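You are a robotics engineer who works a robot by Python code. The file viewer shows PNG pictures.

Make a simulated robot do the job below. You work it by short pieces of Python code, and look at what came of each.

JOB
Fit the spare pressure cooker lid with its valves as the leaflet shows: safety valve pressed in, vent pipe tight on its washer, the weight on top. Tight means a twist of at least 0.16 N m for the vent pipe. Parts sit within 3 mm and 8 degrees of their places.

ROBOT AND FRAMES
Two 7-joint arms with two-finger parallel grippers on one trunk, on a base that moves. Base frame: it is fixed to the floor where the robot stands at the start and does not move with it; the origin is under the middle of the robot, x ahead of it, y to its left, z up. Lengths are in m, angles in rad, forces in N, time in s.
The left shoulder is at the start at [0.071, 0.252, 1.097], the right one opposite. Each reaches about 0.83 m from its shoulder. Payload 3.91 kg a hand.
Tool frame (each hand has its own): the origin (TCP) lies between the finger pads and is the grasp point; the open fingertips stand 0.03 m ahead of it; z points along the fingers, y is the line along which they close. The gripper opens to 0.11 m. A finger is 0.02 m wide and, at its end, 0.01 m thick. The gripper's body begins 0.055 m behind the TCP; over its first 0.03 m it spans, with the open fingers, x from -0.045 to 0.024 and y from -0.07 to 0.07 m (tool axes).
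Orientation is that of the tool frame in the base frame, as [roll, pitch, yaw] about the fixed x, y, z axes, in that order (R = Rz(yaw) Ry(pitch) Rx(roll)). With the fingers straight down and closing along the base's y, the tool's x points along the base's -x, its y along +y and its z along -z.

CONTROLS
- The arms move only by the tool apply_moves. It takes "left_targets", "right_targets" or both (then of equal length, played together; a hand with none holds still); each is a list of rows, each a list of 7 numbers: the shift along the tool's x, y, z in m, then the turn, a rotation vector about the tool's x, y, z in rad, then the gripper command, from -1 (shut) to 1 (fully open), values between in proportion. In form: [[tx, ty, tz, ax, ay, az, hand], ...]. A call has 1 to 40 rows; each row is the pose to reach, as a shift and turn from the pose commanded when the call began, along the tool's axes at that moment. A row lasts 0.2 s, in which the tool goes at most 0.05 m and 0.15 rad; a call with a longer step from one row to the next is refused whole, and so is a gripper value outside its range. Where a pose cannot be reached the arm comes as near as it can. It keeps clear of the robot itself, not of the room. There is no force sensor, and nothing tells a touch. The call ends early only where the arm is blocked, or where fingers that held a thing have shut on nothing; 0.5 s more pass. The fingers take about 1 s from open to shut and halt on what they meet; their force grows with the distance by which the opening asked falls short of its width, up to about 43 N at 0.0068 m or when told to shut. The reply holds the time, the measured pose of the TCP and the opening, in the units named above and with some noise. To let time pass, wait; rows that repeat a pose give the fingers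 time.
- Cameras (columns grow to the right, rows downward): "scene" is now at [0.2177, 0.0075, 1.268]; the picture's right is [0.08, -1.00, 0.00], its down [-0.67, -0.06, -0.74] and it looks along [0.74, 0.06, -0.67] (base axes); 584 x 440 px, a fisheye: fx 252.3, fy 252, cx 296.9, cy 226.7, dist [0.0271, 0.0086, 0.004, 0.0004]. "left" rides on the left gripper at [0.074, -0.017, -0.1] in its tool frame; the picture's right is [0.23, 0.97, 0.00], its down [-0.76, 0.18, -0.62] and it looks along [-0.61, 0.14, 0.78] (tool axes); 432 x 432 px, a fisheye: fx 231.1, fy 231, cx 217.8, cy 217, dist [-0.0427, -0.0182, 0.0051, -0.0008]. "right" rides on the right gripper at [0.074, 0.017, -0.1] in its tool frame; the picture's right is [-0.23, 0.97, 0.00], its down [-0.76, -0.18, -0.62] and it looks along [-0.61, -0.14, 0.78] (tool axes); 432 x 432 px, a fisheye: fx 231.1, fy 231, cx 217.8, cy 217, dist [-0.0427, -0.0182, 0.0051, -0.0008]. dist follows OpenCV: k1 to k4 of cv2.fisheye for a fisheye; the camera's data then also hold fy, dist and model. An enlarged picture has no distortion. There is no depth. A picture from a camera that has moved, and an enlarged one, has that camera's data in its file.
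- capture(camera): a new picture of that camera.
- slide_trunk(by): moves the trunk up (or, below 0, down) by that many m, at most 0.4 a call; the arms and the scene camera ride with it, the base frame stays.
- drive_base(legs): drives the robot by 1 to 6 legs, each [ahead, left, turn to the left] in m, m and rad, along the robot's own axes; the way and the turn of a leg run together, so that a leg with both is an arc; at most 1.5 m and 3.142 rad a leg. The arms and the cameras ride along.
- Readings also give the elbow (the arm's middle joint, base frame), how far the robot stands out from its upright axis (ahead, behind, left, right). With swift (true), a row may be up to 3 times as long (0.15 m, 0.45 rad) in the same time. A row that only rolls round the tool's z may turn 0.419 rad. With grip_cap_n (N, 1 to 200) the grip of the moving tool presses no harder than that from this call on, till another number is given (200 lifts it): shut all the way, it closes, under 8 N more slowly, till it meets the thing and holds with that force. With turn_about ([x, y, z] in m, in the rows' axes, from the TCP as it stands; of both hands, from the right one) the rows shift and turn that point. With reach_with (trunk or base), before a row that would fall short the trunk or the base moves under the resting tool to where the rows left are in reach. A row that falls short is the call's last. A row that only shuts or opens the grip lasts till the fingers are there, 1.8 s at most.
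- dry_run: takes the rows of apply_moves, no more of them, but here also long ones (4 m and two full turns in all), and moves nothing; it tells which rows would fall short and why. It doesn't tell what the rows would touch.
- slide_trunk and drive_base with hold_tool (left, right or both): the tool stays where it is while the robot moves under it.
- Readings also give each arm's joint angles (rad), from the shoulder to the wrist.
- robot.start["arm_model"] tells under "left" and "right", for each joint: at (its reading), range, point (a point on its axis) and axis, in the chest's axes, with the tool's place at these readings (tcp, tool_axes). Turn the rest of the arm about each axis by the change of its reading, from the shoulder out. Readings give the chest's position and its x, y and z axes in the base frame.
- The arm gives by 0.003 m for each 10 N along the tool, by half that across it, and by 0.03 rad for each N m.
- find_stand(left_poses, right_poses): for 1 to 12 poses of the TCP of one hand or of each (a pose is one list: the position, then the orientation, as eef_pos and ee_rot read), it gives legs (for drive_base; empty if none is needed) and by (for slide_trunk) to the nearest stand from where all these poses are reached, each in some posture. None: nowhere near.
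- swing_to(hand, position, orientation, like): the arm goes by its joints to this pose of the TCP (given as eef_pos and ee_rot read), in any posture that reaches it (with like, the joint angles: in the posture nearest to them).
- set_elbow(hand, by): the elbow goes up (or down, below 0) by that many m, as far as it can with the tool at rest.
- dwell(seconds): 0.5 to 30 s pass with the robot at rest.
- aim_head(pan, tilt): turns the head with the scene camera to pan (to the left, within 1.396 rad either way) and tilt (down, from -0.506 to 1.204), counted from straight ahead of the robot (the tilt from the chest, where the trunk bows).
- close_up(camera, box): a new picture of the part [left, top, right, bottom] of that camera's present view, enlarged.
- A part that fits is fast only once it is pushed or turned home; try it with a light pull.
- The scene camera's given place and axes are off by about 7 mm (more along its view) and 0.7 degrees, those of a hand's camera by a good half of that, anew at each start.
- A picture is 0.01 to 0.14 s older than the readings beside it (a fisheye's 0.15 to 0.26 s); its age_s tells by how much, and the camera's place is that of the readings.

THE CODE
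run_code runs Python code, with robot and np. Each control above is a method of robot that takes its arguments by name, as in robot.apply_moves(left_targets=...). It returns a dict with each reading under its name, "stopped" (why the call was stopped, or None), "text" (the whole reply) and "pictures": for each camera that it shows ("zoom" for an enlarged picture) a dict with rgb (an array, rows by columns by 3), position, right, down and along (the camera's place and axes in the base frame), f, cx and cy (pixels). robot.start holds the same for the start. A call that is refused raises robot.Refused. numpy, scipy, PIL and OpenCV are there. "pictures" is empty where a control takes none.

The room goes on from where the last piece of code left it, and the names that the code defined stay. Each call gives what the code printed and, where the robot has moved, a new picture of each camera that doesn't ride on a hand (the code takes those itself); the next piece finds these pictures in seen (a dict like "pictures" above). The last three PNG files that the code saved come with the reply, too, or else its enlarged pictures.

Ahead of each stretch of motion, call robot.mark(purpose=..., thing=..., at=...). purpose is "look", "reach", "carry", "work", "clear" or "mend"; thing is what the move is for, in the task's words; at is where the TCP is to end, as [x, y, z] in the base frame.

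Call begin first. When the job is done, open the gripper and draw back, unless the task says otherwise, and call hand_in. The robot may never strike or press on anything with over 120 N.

Request:
begin()

```text
The code runs in /workdir/runs/start0.
time: 0.0
left_eef_pos: [0.5296, 0.329, 1.0658]
left_ee_rot: [3.141, 0.0, -3.141]
left_opening: 0.1101
left_joint angles: [-0.175, 2.388, 0.747, 1.593, 2.164, -1.442, 0.541]
left_elbow: [0.2528, 0.4661, 1.2805]
right_eef_pos: [0.4209, -0.0905, 1.144]
right_ee_rot: [3.138, 0.0, 3.14]
right_opening: 0.11
right_joint angles: [2.367, 0.415, -1.161, 1.765, -1.192, 2.011, -1.651]
right_elbow: [0.3715, -0.3636, 1.1928]
trunk travel left (down, up): [-0.361, 0.153]
robot x, y, heading: [0.0008, 0.0, 0.002]
stands out: [0.58, 0.303, 0.546, 0.432]
chest position: [0.0539, -0.0, 1.1072]
chest axes: [[0.866, 0.0, -0.5001], [0.0, 1.0, 0.0], [0.5001, 0.0, 0.866]]
head pan, tilt: [0.084, 0.738]
at 0 s; pictures: scene
```

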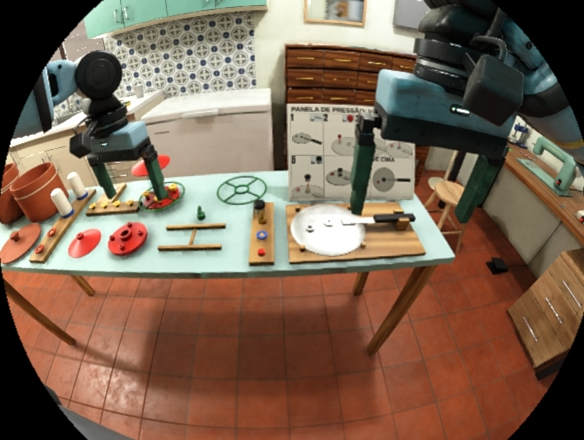

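```python
from PIL import Image
print(robot.start.keys())
print(robot.start['text'] if 'text' in robot.start else '')
def save(p,name): Image.fromarray(np.asarray(p['rgb']).astype('uint8')).save(name)
def cu(cam,box,name):
    r=robot.close_up(camera=cam,box=box)
    p=r['pictures']['zoom']; save(p,name); return p
pl=cu('scene',[280,90,430,210],'a.png')
pp=cu('scene',[230,190,310,270],'b.png')
pc=cu('scene',[280,170,430,290],'c.png')
for k,v in pl.items():
    print(k, v if k!='rgb' else v.shape)
```

```text
dict_keys(['stopped', 'text', 'time', 'left_eef_pos', 'left_ee_rot', 'left_opening', 'left_joint angles', 'left_elbow', 'right_eef_pos', 'right_ee_rot', 'right_opening', 'right_joint angles', 'right_elbow', 'trunk travel left (down, up)', 'robot x, y, heading', 'stands out', 'chest position', 'chest axes', 'head pan, tilt', 'pictures', 'arm_model'])
time: 0.0
left_eef_pos: [0.5296, 0.329, 1.0658]
left_ee_rot: [3.141, 0.0, -3.141]
left_opening: 0.1101
left_joint angles: [-0.175, 2.388, 0.747, 1.593, 2.164, -1.442, 0.541]
left_elbow: [0.2528, 0.4661, 1.2805]
right_eef_pos: [0.4209, -0.0905, 1.144]
right_ee_rot: [3.138, 0.0, 3.14]
right_opening: 0.11
right_joint angles: [2.367, 0.415, -1.161, 1.765, -1.192, 2.011, -1.651]
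right_elbow: [0.3715, -0.3636, 1.1928]
trunk travel left (down, up): [-0.361, 0.153]
robot x, y, heading: [0.0008, 0.0, 0.002]
stands out: [0.58, 0.303, 0.546, 0.432]
chest position: [0.0539, -0.0, 1.1072]
chest axes: [[0.866, 0.0, -0.5001], [0.0, 1.0, 0.0], [0.5001, 0.0, 0.866]]
head pan, tilt: [0.084, 0.738]
position [0.2177 0.0075 1.268 ]
right [ 0.0837 -0.9965  0.    ]
down [-0.671  -0.0564 -0.7393]
along [ 0.7367  0.0619 -0.6733]
f 817.9
cx 60.0
cy 588.4
age_s 0.226
rgb (584, 584, 3)
at 0 s; pictures: a.png, b.png, c.png
```

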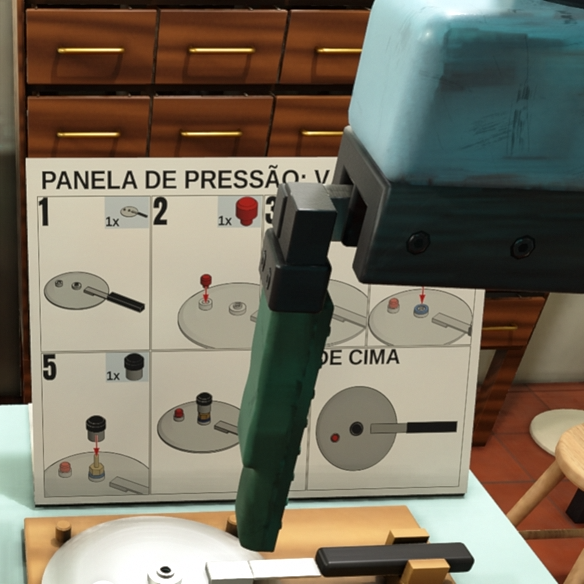

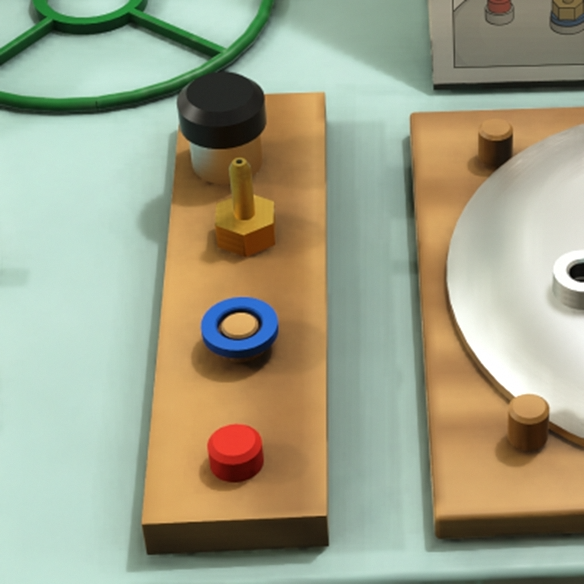

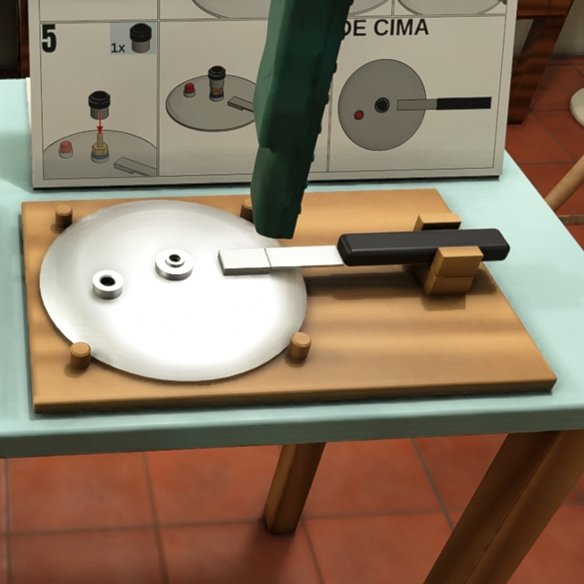

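```python
def cap(cam,name=None):
    r=robot.capture(camera=cam); p=r['pictures'][cam]
    if name: save(p,name)
    return p
R0=cap('right','a.png'); L0=cap('left','b.png')
S0=cap('scene')
for p in (R0,L0,S0):
    print({k:v for k,v in p.items() if k!='rgb'})
print(robot.start['arm_model'])
```

```text
{'position': array([ 0.3482, -0.0754,  1.2449]), 'right': array([0.2292, 0.9734, 0.0021]), 'down': array([ 0.7614, -0.1806,  0.6227]), 'along': array([ 0.6065, -0.1412, -0.7825]), 'f': 231.1, 'cx': 217.8, 'cy': 217.0, 'fy': 231.0, 'dist': array([-0.0427, -0.0182,  0.0051, -0.0008]), 'model': 'fisheye', 'age_s': 0.225}
{'position': array([0.4575, 0.3105, 1.1662]), 'right': array([-0.2274,  0.9738,  0.0013]), 'down': array([0.7612, 0.1769, 0.6239]), 'along': array([ 0.6073,  0.1428, -0.7815]), 'f': 231.1, 'cx': 217.8, 'cy': 217.0, 'fy': 231.0, 'dist': array([-0.0427, -0.0182,  0.0051, -0.0008]), 'model': 'fisheye', 'age_s': 0.195}
{'position': array([0.2177, 0.0075, 1.268 ]), 'right': array([ 0.0837, -0.9965,  0.    ]), 'down': array([-0.671 , -0.0564, -0.7393]), 'along': array([ 0.7367,  0.0619, -0.6733]), 'f': 252.3, 'cx': 296.9, 'cy': 226.7, 'fy': 252.0, 'dist': array([0.0271, 0.0086, 0.004 , 0.0004]), 'model': 'fisheye', 'age_s': 0.226}
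{'left': {'at': [-0.17523, 2.38709, 0.74718, 1.59314, 2.16421, -1.44199, 0.5414], 'range': [[-1.15192, 2.96706], [-0.40143, 2.56563], [-2.56563, 2.56563], [0.03491, 2.51327], [-2.86234, 2.86234], [-2.00713, 2.00713], [-3.00197, 3.00197]], 'point': [[0.02, 0.182, 0.0], [0.02, 0.252, 0.0], [0.0327, 0.3204, 0.0716], [0.0864, 0.4651, 0.2487], [0.1694, 0.4351, 0.3013], [0.3366, 0.3285, 0.367], [0.3641, 0.3286, 0.3194]], 'axis': [[0.0, -1.0, 0.0], [0.9847, 0.0, -0.1743], [-0.127, -0.685, -0.7174], [0.5817, 0.5345, -0.6132], [-0.8004, 0.5103, -0.3145], [-0.4453, -0.8574, -0.2578], [-0.5007, -0.0002, 0.8656]], 'slides': [False, False, False, False, False, False, False], 'tcp': [0.4317, 0.3286, 0.2026], 'tool_axes': [[-0.8656, -0.0009, -0.5007], [-0.0009, 1.0, -0.0003], [0.5007, 0.0002, -0.8656]]}, 'right': {'at': [2.36684, 0.41504, -1.16134, 1.76488, -1.19119, 2.00992, -1.65091], 'range': [[-1.15192, 2.96706], [-0.40143, 2.56563], [-2.56563, 2.56563], [0.03491, 2.51327], [-2.86234, 2.86234], [-2.00713, 2.00713], [-3.00197, 3.00197]], 'point': [[0.02, -0.182, 0.0], [0.02, -0.252, 0.0], [0.0839, -0.2923, 0.0653], [0.2323, -0.361, 0.2339], [0.2364, -0.2794, 0.2963], [0.2053, -0.0911, 0.3812], [0.2328, -0.091, 0.3336]], 'axis': [[0.0, -1.0, 0.0], [0.7146, 0.0, -0.6995], [0.6402, -0.4031, 0.654], [-0.7678, -0.3644, 0.527], [-0.1488, 0.9014, 0.4065], [-0.8633, 0.0821, -0.4979], [0.4997, 0.0014, -0.8662]], 'slides': [False, False, False, False, False, False, False], 'tcp': [0.3002, -0.0908, 0.2166], 'tool_axes': [[-0.8662, 0.0021, -0.4997], [0.0011, 1.0, 0.0023], [0.4997, 0.0014, -0.8662]]}}
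at 0 s; pictures: a.png, b.png
```

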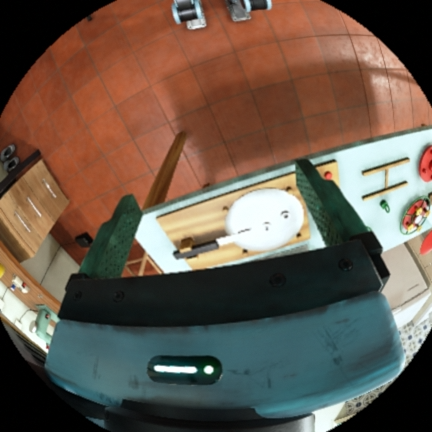

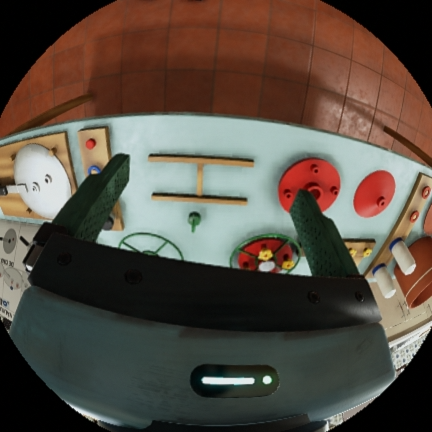

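```python
import cv2
from scipy.spatial.transform import Rotation as Rot
def ray(p,u,v):
    if p.get('model')=='fisheye':
        K=np.array([[p['f'],0,p['cx']],[0,p['fy'],p['cy']],[0,0,1]])
        x,y=cv2.fisheye.undistortPoints(np.array([[[u,v]]],float),K,np.array(p['dist']))[0,0]
    else:
        x=(u-p['cx'])/p['f']; y=(v-p['cy'])/p.get('fy',p['f'])
    d=np.array(p['right'])*x+np.array(p['down'])*y+np.array(p['along'])
    return np.array(p['position']),d/np.linalg.norm(d)
def proj(p,X):
    d=np.array(X)-p['position']; c=np.array([d@p['right'],d@p['down'],d@p['along']])
    if p.get('model')=='fisheye':
        K=np.array([[p['f'],0,p['cx']],[0,p['fy'],p['cy']],[0,0,1]])
        return cv2.fisheye.projectPoints(c.reshape(1,1,3),np.zeros(3),np.zeros(3),K,np.array(p['dist']))[0][0,0]
    return np.array([p['cx']+p['f']*c[0]/c[2],p['cy']+p.get('fy',p['f'])*c[1]/c[2]])
def tri(*obs):
    A=np.zeros((3,3));b=np.zeros(3);rs=[]
    for p,u,v in obs:
        o,d=ray(p,u,v);M=np.eye(3)-np.outer(d,d);A+=M;b+=M@o;rs.append((o,M))
    X=np.linalg.solve(A,b)
    return X,[round(float(np.linalg.norm(M@(X-o))),4) for o,M in rs]
def onz(p,u,v,z):
    o,d=ray(p,u,v);return o+d*(z-o[2])/d[2]
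np.set_printoptions(precision=4,suppress=True)
Lb=cu('left',[60,120,140,200],'a.png')
Ll=cu('left',[0,140,80,220],'b.png')
Rl=cu('right',[245,170,345,270],'c.png')
```

```text
at 0 s; pictures: a.png, b.png, c.png
```

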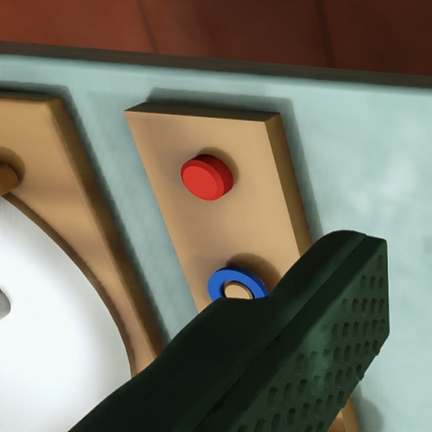

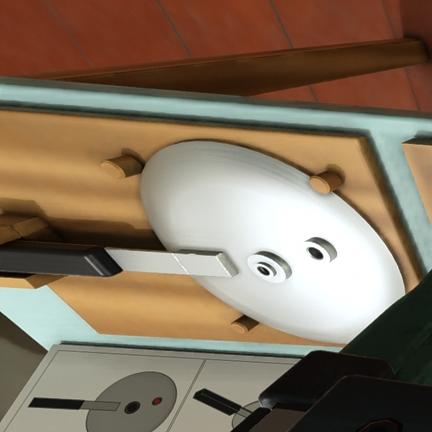

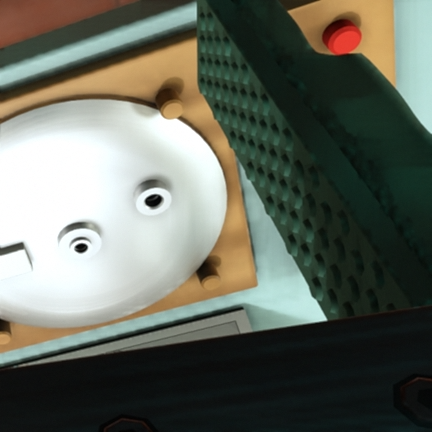

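```python
print('valve top',tri((pp,235,441),(Lb,201,180),(Rl,344,40)))
print('valve hole',tri((pc,107.5,280),(Ll,316,253),(Rl,154,201)))
print('centre hole',tri((pc,174,257),(Ll,263,270),(Rl,81,248)))
print('peg',tri((pc,80,349),(Ll,319,185),(Rl,172,110)))
print('washer peg',tri((pp,239.5,324),(Lb,236,293)))
print('board corner',tri((pp,142,525),(Lb,264,121)),tri((pp,328,517),(Lb,124,109)))
print('board corner low',tri((pp,147,555),(Lb,280,112)),tri((pp,328,546),(Lb,147,102)))
z1=cu('scene',[245,193,280,228],'a.png')
z2=cu('scene',[245,226,280,261],'b.png')
z3=cu('scene',[298,205,338,245],'c.png')
```

```text
valve top (array([0.6154, 0.1211, 0.8238]), [0.0062, 0.0025, 0.0039])
valve hole (array([0.6986, 0.009 , 0.8353]), [0.006, 0.0029, 0.0034])
centre hole (array([ 0.7252, -0.0396,  0.8381]), [0.0063, 0.0029, 0.0038])
peg (array([0.6386, 0.0244, 0.8256]), [0.0068, 0.0033, 0.0038])
washer peg (array([0.6641, 0.1319, 0.8309]), [0.0038, 0.0038])
board corner (array([0.5823, 0.1492, 0.8178]), [0.0041, 0.0041]) (array([0.5913, 0.0899, 0.8168]), [0.004, 0.004])
board corner low (array([0.5822, 0.1495, 0.8023]), [0.0041, 0.0041]) (array([0.5918, 0.0908, 0.8013]), [0.0041, 0.0041])
at 0 s; pictures: a.png, b.png, c.png
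```

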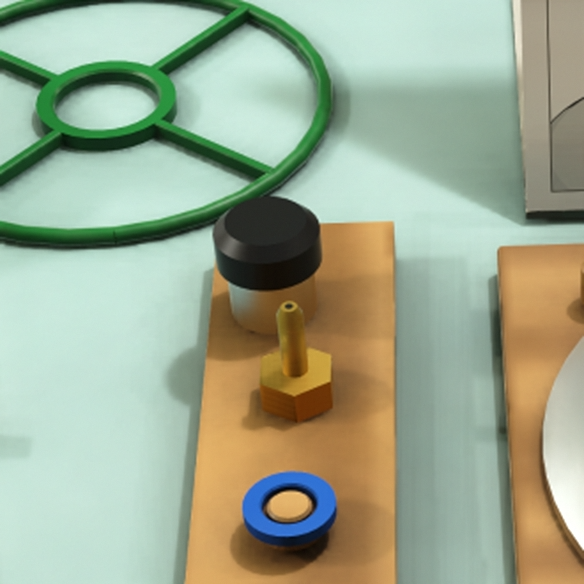

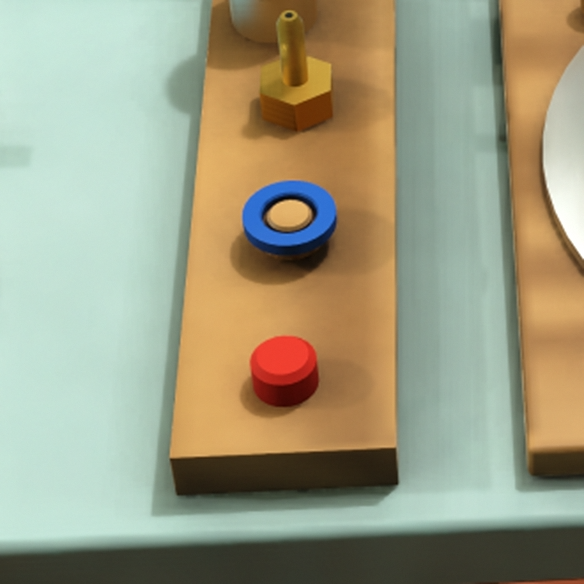

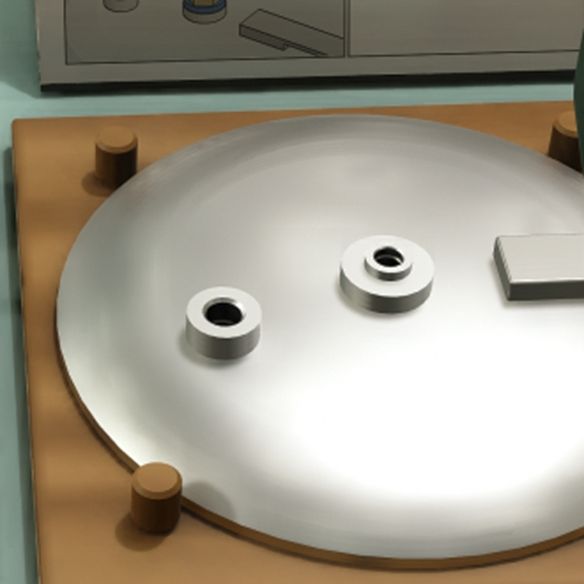

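```python
print(z1['f'],z2['f'],z3['f'])
print('edge',[onz(S0,u,v,0.80) for u,v in [(60,271),(200,274),(300,271),(400,264),(454,257)]])
print('leg foot',onz(S0,371,352,0),onz(S0,73,343,0))
print('wheels',onz(R0,197,28,0.05),onz(R0,240,21,0.05),onz(R0,178,22,0.03),onz(R0,270,8,0.03))
print('pipe',onz(z1,296,370,0.829),'weight',onz(z1,267,222,0.852),'leaflet',onz(pc,33,188,0.80),onz(pc,500,178,0.80))
def down(yaw): return [np.pi,0,np.pi+yaw]
P=[[0.615,0.121,0.845],[0.77,0.15,0.87],[0.77,0.15,0.96],[0.725,-0.04,0.86],[0.725,-0.04,0.98],[0.70,0.01,0.86]]
for h in ('left','right'):
    r=robot.find_stand(**{h+'_poses':[p+down(0.14) for p in P]}); print(h,r['text'])
a=cu('scene',[286,102,356,158],'a.png')
b=cu('scene',[286,150,356,206],'b.png')
c=cu('scene',[362,135,422,200],'c.png')
```

```text
2178.6 2178.6 2178.6
edge [array([0.4717, 0.7468, 0.8   ]), array([0.5424, 0.2677, 0.8   ]), array([0.5776, 0.0305, 0.8   ]), array([ 0.6134, -0.2173,  0.8   ]), array([ 0.643 , -0.3876,  0.8   ])]
leg foot [ 0.677  -0.3385  0.    ] [0.4159 1.4227 0.    ]
wheels [ 0.112  -0.1208  0.05  ] [0.1166 0.0922 0.05  ] [ 0.0399 -0.2032  0.03  ] [0.0423 0.2689 0.03  ]
pipe [0.7199 0.142  0.829 ] weight [0.7641 0.1575 0.852 ] leaflet [0.8457 0.0845 0.8   ] [ 0.8955 -0.3301  0.8   ]
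left legs: [[0.225, -0.075, 0.0]]
by: 0.0
right legs: [[0.225, 0.225, 0.0]]
by: 0.0
at 0 s; pictures: scene, a.png, b.png, c.png
```

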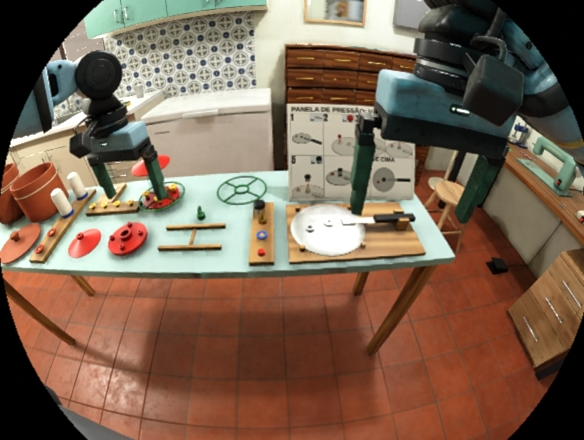

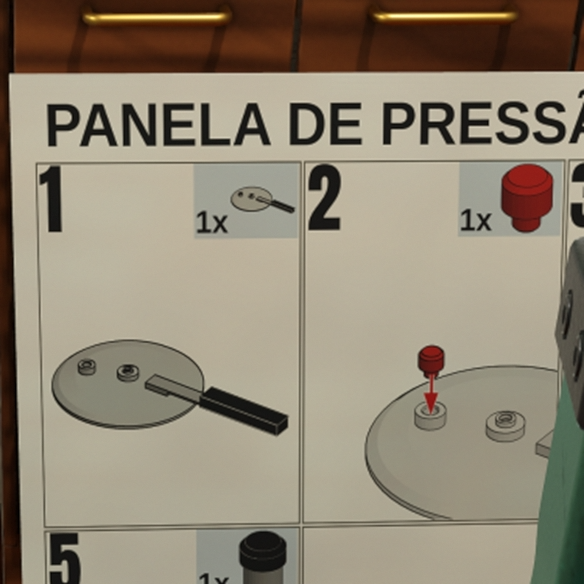

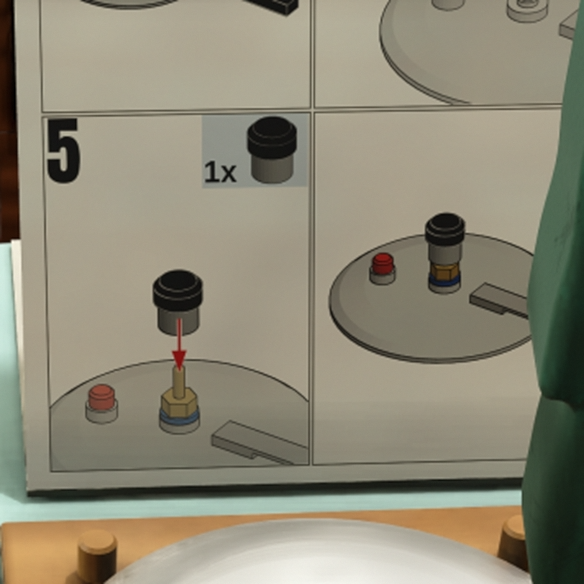

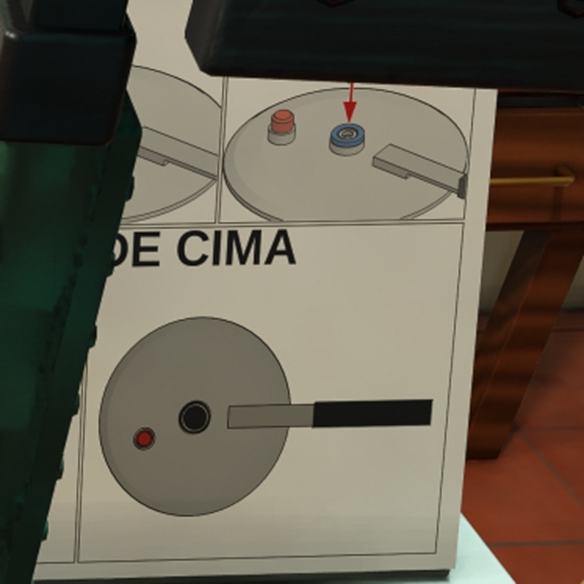

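```python
def Rm(rpy): return Rot.from_euler('xyz',rpy).as_matrix()
def Rdown(yaw): return Rm(down(yaw))
st=robot.start
p0=np.array(st['left_eef_pos']);R00=Rm(st['left_ee_rot'])
print(repr(st['left_eef_pos']),repr(st['left_ee_rot']))
def row(p0,R0,p,R,g): return list(R0.T@(np.array(p)-p0))+list(Rot.from_matrix(R0.T@R).as_rotvec())+[g]
hd=0.146
for base in ([0.29,-0.245],[0.26,-0.25]):
    Rb=Rot.from_euler('z',hd).as_matrix()
    Q=[Rb.T@(np.array(p)-np.r_[base,0]) for p in P]
    print(Q)
    r=robot.dry_run(left_targets=[row(p0,R00,q,Rdown(0),1) for q in Q]); print(r['text'])
for x in (0.86,0.9,0.94):
    o,d=ray(pl,26,158); print(o+d*(x-o[0])/d[0])
```

```text
[0.5296, 0.329, 1.0658] [3.141, 0.0, -3.141]
[array([0.3748, 0.3148, 0.845 ]), array([0.5324, 0.321 , 0.87  ]), array([0.5324, 0.321 , 0.96  ]), array([0.4602, 0.1395, 0.86  ]), array([0.4602, 0.1395, 0.98  ]), array([0.4427, 0.1926, 0.86  ])]
every row is in reach
[array([0.4052, 0.3154, 0.845 ]), array([0.5628, 0.3215, 0.87  ]), array([0.5628, 0.3215, 0.96  ]), array([0.4906, 0.1401, 0.86  ]), array([0.4906, 0.1401, 0.98  ]), array([0.4731, 0.1932, 0.86  ])]
every row is in reach
[0.86   0.0861 1.0999]
[0.9    0.091  1.0895]
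[0.94   0.0959 1.079 ]
at 0 s; pictures: scene
```

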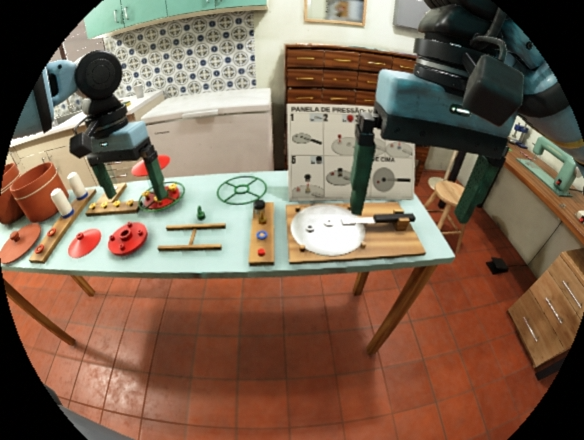

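```python
robot.mark(purpose='reach',thing='safety valve',at=[0.75,0.16,1.066])
r=robot.drive_base(legs=[[0.255,-0.262,0.146]]); print(r['text'])
last=r
L1=cap('left','a.png'); R1=cap('right','b.png')
```

```text
time: 3.3
left_eef_pos: [0.7488, 0.1584, 1.0651]
left_ee_rot: [3.141, -0.001, -2.995]
left_opening: 0.1101
left_joint angles: [-0.175, 2.388, 0.747, 1.593, 2.164, -1.442, 0.541]
left_elbow: [0.4586, 0.2518, 1.281]
right_eef_pos: [0.7056, -0.2713, 1.1449]
right_ee_rot: [3.141, 0.0, -2.998]
right_opening: 0.11
right_joint angles: [2.367, 0.415, -1.161, 1.765, -1.192, 2.011, -1.651]
right_elbow: [0.6927, -0.5468, 1.1909]
trunk travel left (down, up): [-0.361, 0.153]
robot x, y, heading: [0.2736, -0.2384, 0.143]
stands out: [0.58, 0.303, 0.546, 0.432]
chest position: [0.326, -0.236, 1.1066]
chest axes: [[0.8567, 0.1259, -0.5002], [-0.1452, 0.9894, 0.0003], [0.4949, 0.0724, 0.8659]]
head pan, tilt: [0.084, 0.738]
at 3 s; pictures: scene, a.png, b.png
```

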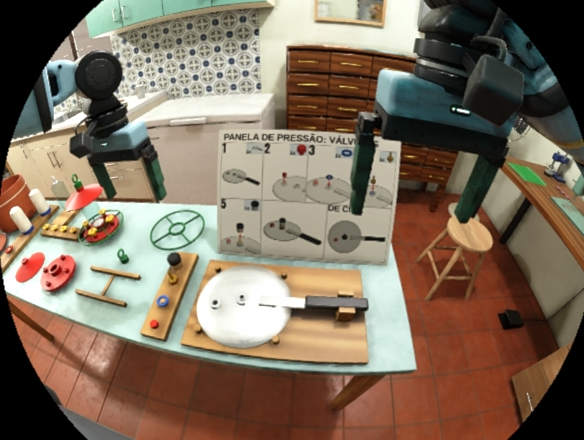

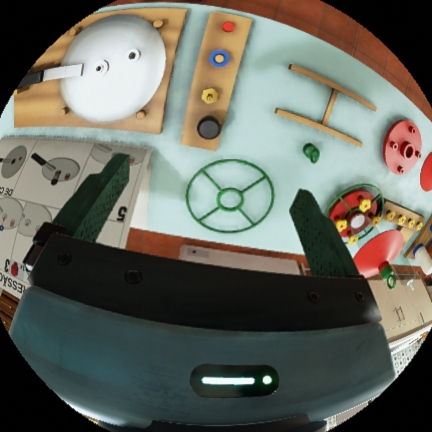

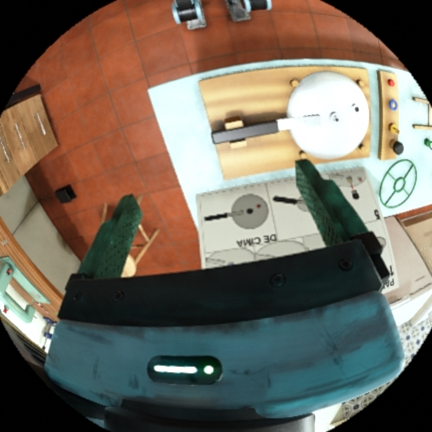

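```python
a=cu('scene',[215,120,405,270],'a.png')
b=cu('scene',[300,140,370,210],'b.png')
c=cu('scene',[345,142,410,210],'c.png')
```

```text
at 3 s; pictures: a.png, b.png, c.png
```

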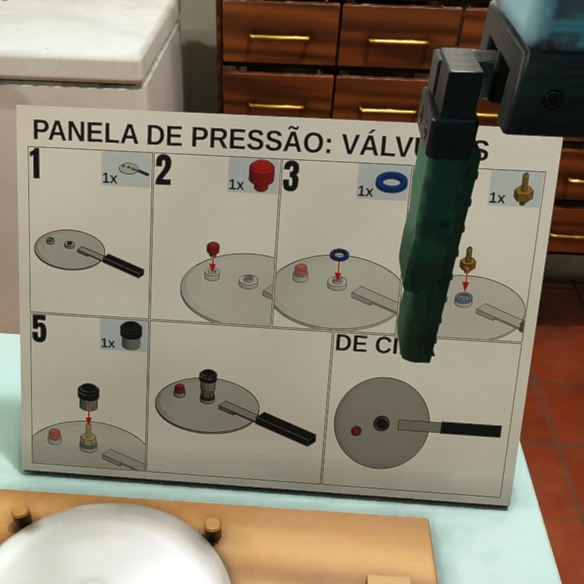

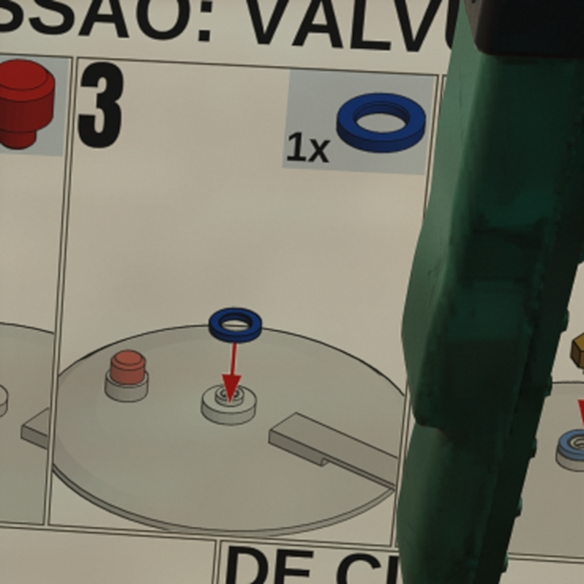

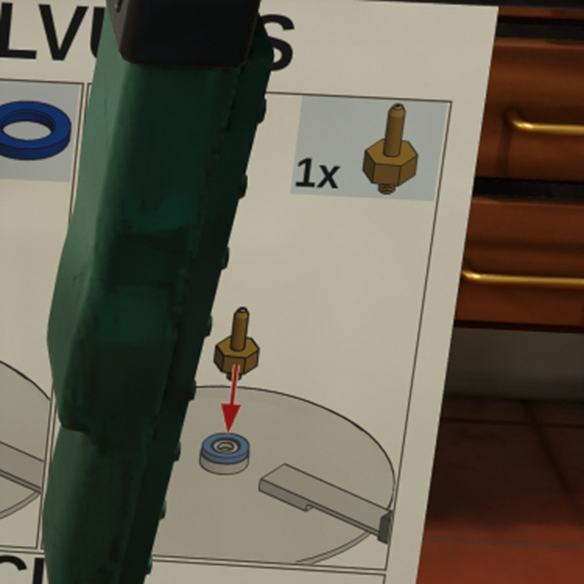

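```python
for i in range(4):
    r=robot.capture(camera='left'); p=r['pictures']['left']
    print({k:v for k,v in r.items() if k not in('pictures',)},p['position'],p['along'])
def cuat(cam,base,X,size,name=None):
    u,v=proj(base,X);H,W=base['rgb'].shape[:2]
    l=int(round(np.clip(u-size/2,0,W-size)));t=int(round(np.clip(v-size/2,0,H-size)))
    r=robot.close_up(camera=cam,box=[l,t,l+size,t+size]);p=r['pictures']['zoom']
    if name: save(p,name)
    return p
S1=cap('scene')
G={'valve':[0.615,0.121,0.826],'washer':[0.664,0.132,0.831],'pipe':[0.72,0.142,0.835],'weight':[0.765,0.155,0.845],'vh':[0.6986,0.009,0.835],'ch':[0.725,-0.04,0.838]}
def mosaic(ps,name,cols=3):
    ims=[np.asarray(p['rgb'] if isinstance(p,dict) else p).astype('uint8') for p in ps]
    H=max(i.shape[0] for i in ims);W=max(i.shape[1] for i in ims)
    rows=(len(ims)+cols-1)//cols
    M=np.zeros((rows*H,min(cols,len(ims))*W,3),'uint8')
    for k,i in enumerate(ims): M[k//cols*H:k//cols*H+i.shape[0],k%cols*W:k%cols*W+i.shape[1]]=i
    Image.fromarray(M).save(name)
VL1={k:cuat('left',L1,X,50) for k,X in G.items()}
VS1={k:cuat('scene',S1,X,40) for k,X in G.items()}
VR1={k:cuat('right',R1,X,40) for k,X in G.items()}
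mosaic(VL1.values(),'a.png');mosaic(VS1.values(),'b.png');mosaic(VR1.values(),'c.png')
for V in (VL1,VS1,VR1):
    for k,p in V.items(): print(k,{a:b for a,b in p.items() if a!='rgb'})
```

```text
{'stopped': None, 'text': 'taken', 'taken': ''} [0.6795 0.1304 1.1679] [ 0.5799  0.229  -0.7817]
{'stopped': None, 'text': 'taken', 'taken': ''} [0.6795 0.1304 1.1679] [ 0.5799  0.229  -0.7817]
{'stopped': None, 'text': 'taken', 'taken': ''} [0.6795 0.1304 1.1679] [ 0.5799  0.229  -0.7817]
{'stopped': None, 'text': 'taken', 'taken': ''} [0.6795 0.1304 1.1679] [ 0.5799  0.229  -0.7817]
valve {'position': array([0.6795, 0.1304, 1.1679]), 'right': array([-0.3669,  0.9303,  0.0005]), 'down': array([0.7274, 0.2866, 0.6235]), 'along': array([ 0.5799,  0.229 , -0.7817]), 'f': 683.5, 'cx': 165.5, 'cy': 1049.9, 'age_s': 0.189}
washer {'position': array([0.6795, 0.1304, 1.1679]), 'right': array([-0.3669,  0.9303,  0.0005]), 'down': array([0.7274, 0.2866, 0.6235]), 'along': array([ 0.5799,  0.229 , -0.7817]), 'f': 989.3, 'cx': 184.5, 'cy': 1107.8, 'age_s': 0.189}
pipe {'position': array([0.6795, 0.1304, 1.1679]), 'right': array([-0.3669,  0.9303,  0.0005]), 'down': array([0.7274, 0.2866, 0.6235]), 'along': array([ 0.5799,  0.229 , -0.7817]), 'f': 1343.0, 'cx': 235.8, 'cy': 1059.0, 'age_s': 0.189}
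weight {'position': array([0.6795, 0.1304, 1.1679]), 'right': array([-0.3669,  0.9303,  0.0005]), 'down': array([0.7274, 0.2866, 0.6235]), 'along': array([ 0.5799,  0.229 , -0.7817]), 'f': 1604.4, 'cx': 261.2, 'cy': 920.2, 'age_s': 0.189}
vh {'position': array([0.6795, 0.1304, 1.1679]), 'right': array([-0.3669,  0.9303,  0.0005]), 'down': array([0.7274, 0.2866, 0.6235]), 'along': array([ 0.5799,  0.229 , -0.7817]), 'f': 714.5, 'cx': 603.1, 'cy': 936.6, 'age_s': 0.189}
ch {'position': array([0.6795, 0.1304, 1.1679]), 'right': array([-0.3669,  0.9303,  0.0005]), 'down': array([0.7274, 0.2866, 0.6235]), 'along': array([ 0.5799,  0.229 , -0.7817]), 'f': 658.1, 'cx': 731.7, 'cy': 863.8, 'age_s': 0.189}
valve {'position': array([ 0.4872, -0.2049,  1.268 ]), 'right': array([ 0.2275, -0.9738, -0.0003]), 'down': array([-0.6558, -0.1529, -0.7393]), 'along': array([ 0.7198,  0.1684, -0.6734]), 'f': 2178.6, 'cx': 1726.3, 'cy': -672.8, 'age_s': 0.253}
washer {'position': array([ 0.4872, -0.2049,  1.268 ]), 'right': array([ 0.2275, -0.9738, -0.0003]), 'down': array([-0.6558, -0.1529, -0.7393]), 'along': array([ 0.7198,  0.1684, -0.6734]), 'f': 2178.6, 'cx': 1622.8, 'cy': -426.5, 'age_s': 0.253}
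pipe {'position': array([ 0.4872, -0.2049,  1.268 ]), 'right': array([ 0.2275, -0.9738, -0.0003]), 'down': array([-0.6558, -0.1529, -0.7393]), 'along': array([ 0.7198,  0.1684, -0.6734]), 'f': 2178.6, 'cx': 1499.1, 'cy': -195.5, 'age_s': 0.253}
weight {'position': array([ 0.4872, -0.2049,  1.268 ]), 'right': array([ 0.2275, -0.9738, -0.0003]), 'down': array([-0.6558, -0.1529, -0.7393]), 'along': array([ 0.7198,  0.1684, -0.6734]), 'f': 2178.6, 'cx': 1455.6, 'cy': -19.3, 'age_s': 0.253}
vh {'position': array([ 0.4872, -0.2049,  1.268 ]), 'right': array([ 0.2275, -0.9738, -0.0003]), 'down': array([-0.6558, -0.1529, -0.7393]), 'along': array([ 0.7198,  0.1684, -0.6734]), 'f': 2178.6, 'cx': 1033.0, 'cy': -389.3, 'age_s': 0.253}
ch {'position': array([ 0.4872, -0.2049,  1.268 ]), 'right': array([ 0.2275, -0.9738, -0.0003]), 'down': array([-0.6558, -0.1529, -0.7393]), 'along': array([ 0.7198,  0.1684, -0.6734]), 'f': 2178.6, 'cx': 772.3, 'cy': -328.3, 'age_s': 0.253}
valve {'position': array([ 0.6283, -0.2654,  1.2447]), 'right': array([0.0871, 0.9962, 0.0017]), 'down': array([ 0.7785, -0.0692,  0.6239]), 'along': array([ 0.6216, -0.053 , -0.7816]), 'f': 302.5, 'cx': -217.0, 'cy': 648.6, 'age_s': 0.22}
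washer {'position': array([ 0.6283, -0.2654,  1.2447]), 'right': array([0.0871, 0.9962, 0.0017]), 'down': array([ 0.7785, -0.0692,  0.6239]), 'along': array([ 0.6216, -0.053 , -0.7816]), 'f': 272.9, 'cx': -153.5, 'cy': 585.1, 'age_s': 0.22}
pipe {'position': array([ 0.6283, -0.2654,  1.2447]), 'right': array([0.0871, 0.9962, 0.0017]), 'down': array([ 0.7785, -0.0692,  0.6239]), 'along': array([ 0.6216, -0.053 , -0.7816]), 'f': 661.7, 'cx': -603.7, 'cy': 641.1, 'age_s': 0.22}
weight {'position': array([ 0.6283, -0.2654,  1.2447]), 'right': array([0.0871, 0.9962, 0.0017]), 'down': array([ 0.7785, -0.0692,  0.6239]), 'along': array([ 0.6216, -0.053 , -0.7816]), 'f': 722.3, 'cx': -660.7, 'cy': 573.3, 'age_s': 0.22}
vh {'position': array([ 0.6283, -0.2654,  1.2447]), 'right': array([0.0871, 0.9962, 0.0017]), 'down': array([ 0.7785, -0.0692,  0.6239]), 'along': array([ 0.6216, -0.053 , -0.7816]), 'f': 1008.6, 'cx': -625.6, 'cy': 884.2, 'age_s': 0.22}
ch {'position': array([ 0.6283, -0.2654,  1.2447]), 'right': array([0.0871, 0.9962, 0.0017]), 'down': array([ 0.7785, -0.0692,  0.6239]), 'along': array([ 0.6216, -0.053 , -0.7816]), 'f': 1299.7, 'cx': -634.3, 'cy': 931.2, 'age_s': 0.22}
at 3 s; pictures: a.png, b.png, c.png
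```

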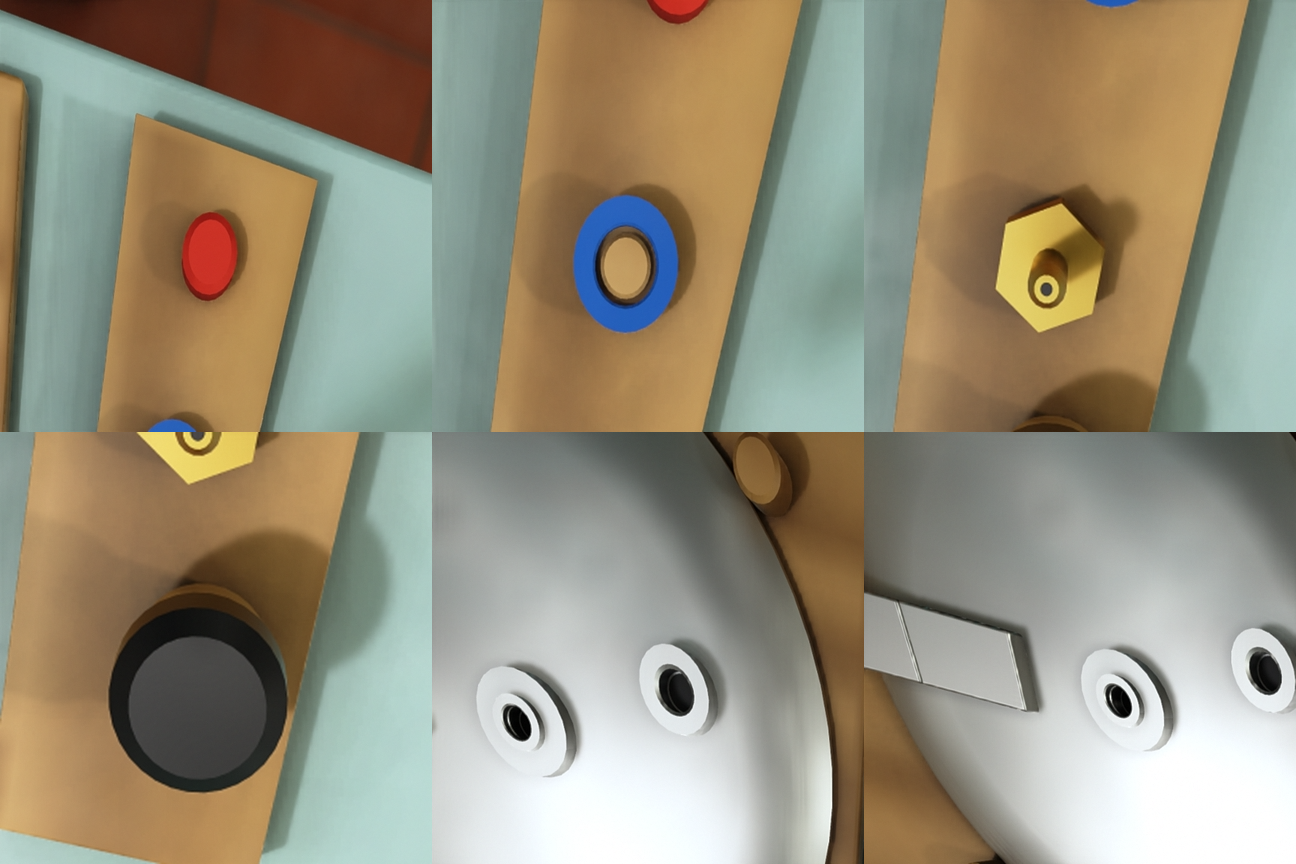

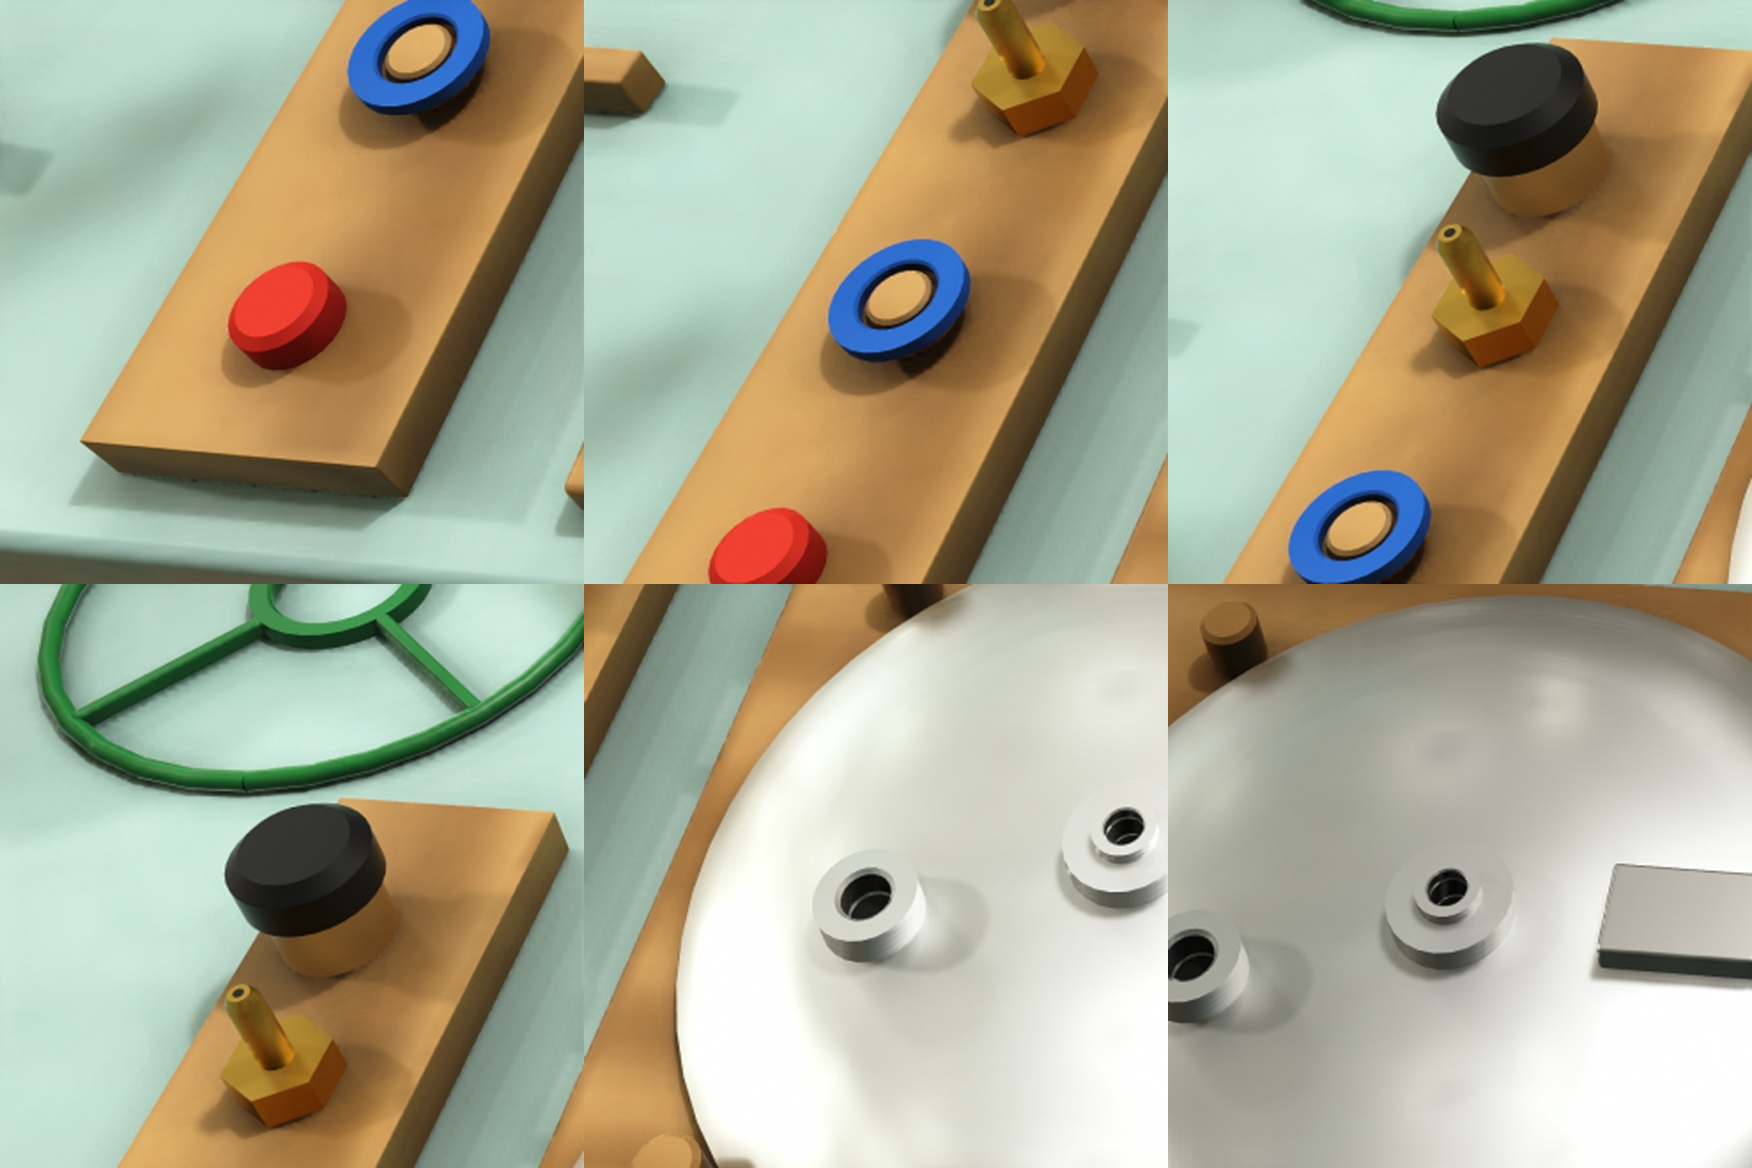

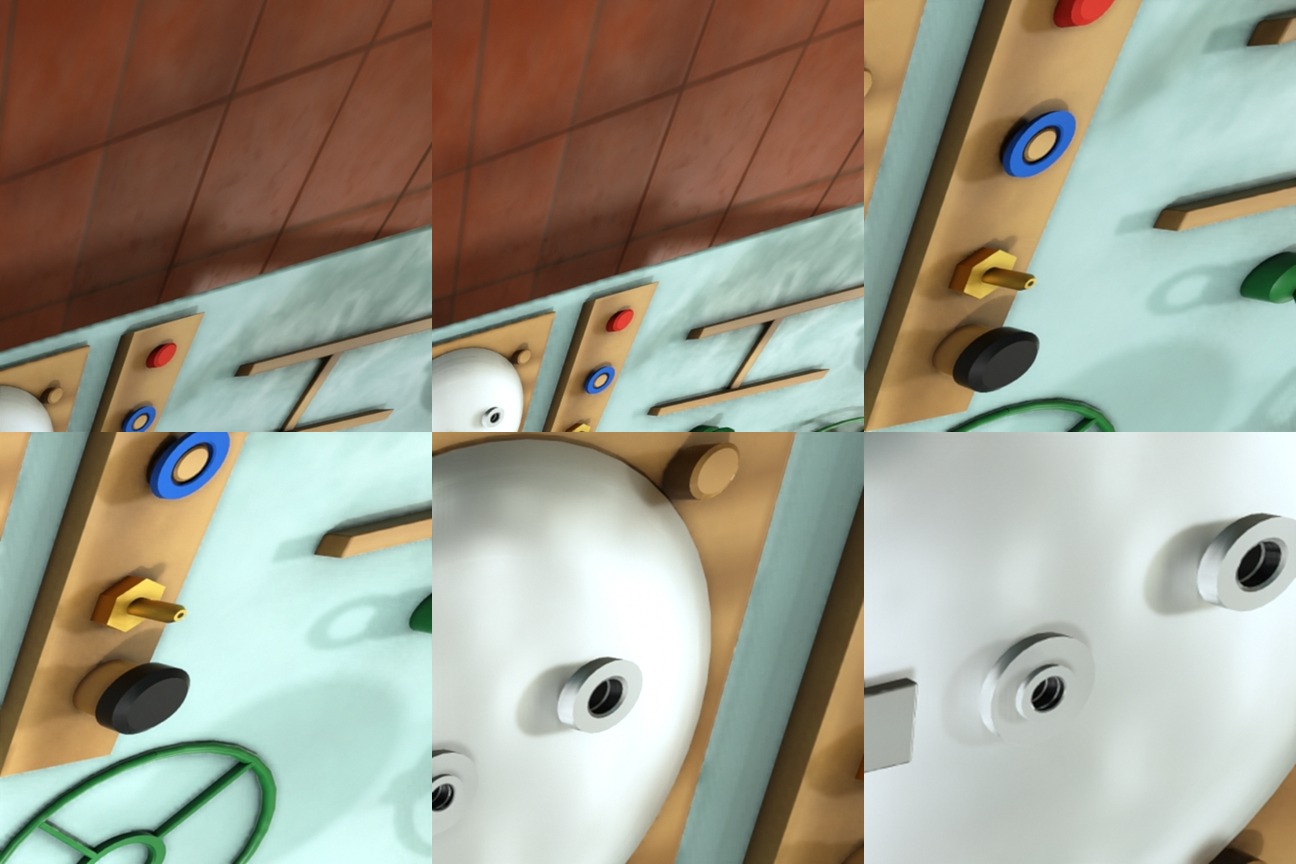

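```python
print({k:v for k,v in last.items() if k not in('pictures','text')})
for i in range(2):
    r=robot.dry_run(left_targets=[[0,0,0,0,0,0,1]]); print({k:v for k,v in r.items() if k!='pictures'})
    p=cap('left'); print(p['position'],p['along'],p['right'],p['age_s'])
print(seen['scene']['position'],seen['scene']['right'],last['pictures'].keys())
for k,p in last['pictures'].items(): print(k,p['position'],p['right'])
print('valve',tri((VL1['valve'],209,254),(VS1['valve'],279,305),(VR1['washer'],622-432,322)))
print('washer',tri((VL1['washer'],626-432,266),(VS1['washer'],898-584,296),(VR1['weight'],190,464-432)))
print('pipe tip',tri((VL1['pipe'],1046-864,289),(VS1['pipe'],1450-1168,233),(VR1['weight'],179,615-432)))
print('weight',tri((VL1['weight'],197,708-432),(VS1['weight'],300,843-584),(VR1['weight'],151,697-432)))
print('vh',tri((VL1['vh'],675-432,690-432),(VS1['vh'],865-584,893-584),(VR1['vh'],606-432,695-432)))
print('ch',tri((VL1['vh'],516-432,722-432),(VS1['ch'],1445-1168,888-584),(VR1['ch'],1048-864,694-432)))
```

```text
{'stopped': None, 'time': 3.3, 'left_eef_pos': [0.7488, 0.1584, 1.0651], 'left_ee_rot': [3.141, -0.001, -2.995], 'left_opening': 0.1101, 'left_joint angles': [-0.175, 2.388, 0.747, 1.593, 2.164, -1.442, 0.541], 'left_elbow': [0.4586, 0.2518, 1.281], 'right_eef_pos': [0.7056, -0.2713, 1.1449], 'right_ee_rot': [3.141, 0.0, -2.998], 'right_opening': 0.11, 'right_joint angles': [2.367, 0.415, -1.161, 1.765, -1.192, 2.011, -1.651], 'right_elbow': [0.6927, -0.5468, 1.1909], 'trunk travel left (down, up)': [-0.361, 0.153], 'robot x, y, heading': [0.2736, -0.2384, 0.143], 'stands out': [0.58, 0.303, 0.546, 0.432], 'chest position': [0.326, -0.236, 1.1066], 'chest axes': [[0.8567, 0.1259, -0.5002], [-0.1452, 0.9894, 0.0003], [0.4949, 0.0724, 0.8659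]], 'head pan, tilt': [0.084, 0.738]}
{'stopped': None, 'text': 'every row is in reach', 'every row is in reach': ''}
[0.6795 0.1304 1.1679] [ 0.5799  0.229  -0.7817] [-0.3669  0.9303  0.0005] 0.189
{'stopped': None, 'text': 'every row is in reach', 'every row is in reach': ''}
[0.6795 0.1304 1.1679] [ 0.5799  0.229  -0.7817] [-0.3669  0.9303  0.0005] 0.189
[ 0.4872 -0.2049  1.268 ] [ 0.2275 -0.9738 -0.0003] dict_keys([])
valve (array([0.6147, 0.1222, 0.8238]), [0.0026, 0.0069, 0.0078])
washer (array([0.6693, 0.131 , 0.8244]), [0.0023, 0.0065, 0.0066])
pipe tip (array([0.7295, 0.1403, 0.8495]), [0.0022, 0.0064, 0.0059])
weight (array([0.7735, 0.1562, 0.8456]), [0.0019, 0.0055, 0.0039])
vh (array([0.6973, 0.0089, 0.836 ]), [0.002, 0.0059, 0.0052])
ch (array([ 0.7248, -0.0399,  0.8383]), [0.0023, 0.0065, 0.0051])
at 3 s; pictures: scene
```

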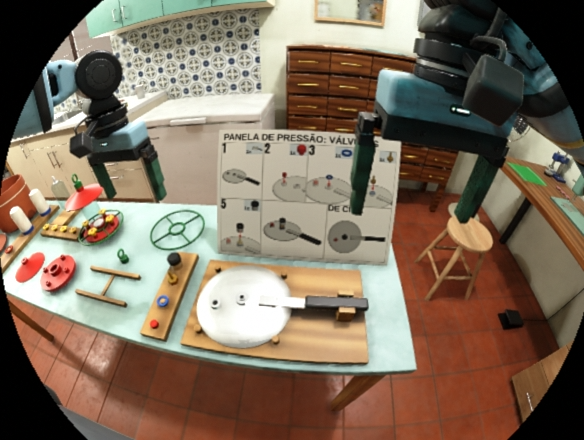

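```python
from scipy.optimize import least_squares
OBS=[]  # (cam, station, point, pic, u, v, sigma_px)
def ob(cam,stn,pt,p,u,v,s=1.5): OBS.append((cam,stn,pt,{k:w for k,w in p.items() if k!='rgb'},u,v,s))
for pt,l in {'valve':[('S',pp,235,441),('L',Lb,201,180),('R',Rl,344,40),('S',z2,283.5,356)],
 'vh':[('S',z3,224,311.5),('L',Ll,315,253.5),('R',Rl,154,201)],
 'ch':[('S',z3,388,257),('L',Ll,262.5,270),('R',Rl,81,248)],
 'peg':[('S',z3,156,479),('L',Ll,319,185),('R',Rl,172,110)],
 'washer':[('S',z2,289.5,213.5),('L',Lb,236,293)],
 'c1':[('S',z2,170,458.5),('L',Lb,264,121)],'c2':[('S',z2,397,448),('L',Lb,124,109)],
 'c1l':[('S',z2,176,496),('L',Lb,280,112)],'c2l':[('S',z2,398,485),('L',Lb,147,102)],
 'tip':[('S',z1,288.5,306)],'weight':[('S',z1,266,220)],'c3':[('S',z1,394,221)]}.items():
    for c,p,u,v in l: ob(c,0,pt,p,u,v)
for pt,l in {'valve':[('L',VL1['valve'],209,254),('S',VS1['valve'],279,305),('R',VR1['washer'],190,322)],
 'washer':[('L',VL1['washer'],194,266),('S',VS1['washer'],314,296),('R',VR1['weight'],190,32)],
 'tip':[('L',VL1['pipe'],182,289),('S',VS1['pipe'],282,233),('R',VR1['weight'],179,183)],
 'weight':[('L',VL1['weight'],197,277),('S',VS1['weight'],300,259),('R',VR1['weight'],151,265)],
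 'vh':[('L',VL1['vh'],243,258),('S',VS1['vh'],281,309),('R',VR1['vh'],174,263)],
 'ch':[('L',VL1['vh'],84,290),('S',VS1['ch'],277,304),('R',VR1['ch'],184,262)],
 'peg':[('L',VL1['vh'],326,38),('R',VR1['vh'],283,39)],
 'c1':[('L',VL1['valve'],318,181),('S',VS1['valve'],80,441),('R',VR1['washer'],226,282)],
 'c2':[('L',VL1['valve'],136,114),('S',VS1['valve'],377,468),('R',VR1['washer'],158,299)],
 'c1l':[('S',VS1['valve'],121,473)],'c2l':[('S',VS1['valve'],407,497)],
 'c3':[('S',VS1['weight'],553,230)]}.items():
    for c,p,u,v in l: ob(c,1,pt,p,u,v)
def Rc(p):
    M=np.c_[p['right'],p['down'],p['along']];U,_,Vt=np.linalg.svd(M);return U@Vt
def bearing(p,u,v):
    q=dict(p);q.update(right=np.array([1.,0,0]),down=np.array([0,1.,0]),along=np.array([0,0,1.]))
    return ray(q,u,v)[1]
f1=cu('left',[85,140,145,200],'a.png'); f2=cu('left',[275,175,335,235],'b.png')
mosaic([f1,f2],'a.png')
import os; os.remove('b.png')
for p in (f1,f2): print({k:w for k,w in p.items() if k!='rgb'})
pt=np.array(last['left_eef_pos']);Rt=Rm(last['left_ee_rot'])
print(proj(f1,pt+Rt@[0,-.055,.03]),proj(f2,pt+Rt@[0,.055,.03]))
print(Rt.T@Rc(L1)); print(R00.T@Rc(L0))
```

```text
{'position': array([0.6795, 0.1304, 1.1679]), 'right': array([-0.3669,  0.9303,  0.0005]), 'down': array([0.7274, 0.2866, 0.6235]), 'along': array([ 0.5799,  0.229 , -0.7817]), 'f': 1162.2, 'cx': 813.3, 'cy': 496.2, 'age_s': 0.189}
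{'position': array([0.6795, 0.1304, 1.1679]), 'right': array([-0.3669,  0.9303,  0.0005]), 'down': array([0.7274, 0.2866, 0.6235]), 'along': array([ 0.5799,  0.229 , -0.7817]), 'f': 1355.5, 'cx': -344.2, 'cy': 296.1, 'age_s': 0.189}
[381.5186 217.8489] [119.8226 170.8387]
[[ 0.2271 -0.7608 -0.6079]
 [ 0.9739  0.1776  0.1414]
 [ 0.0004 -0.6242  0.7813]]
[[ 0.2268 -0.7613 -0.6074]
 [ 0.9739  0.1768  0.142 ]
 [-0.0007 -0.6238  0.7816]]
at 3 s; pictures: a.png
```

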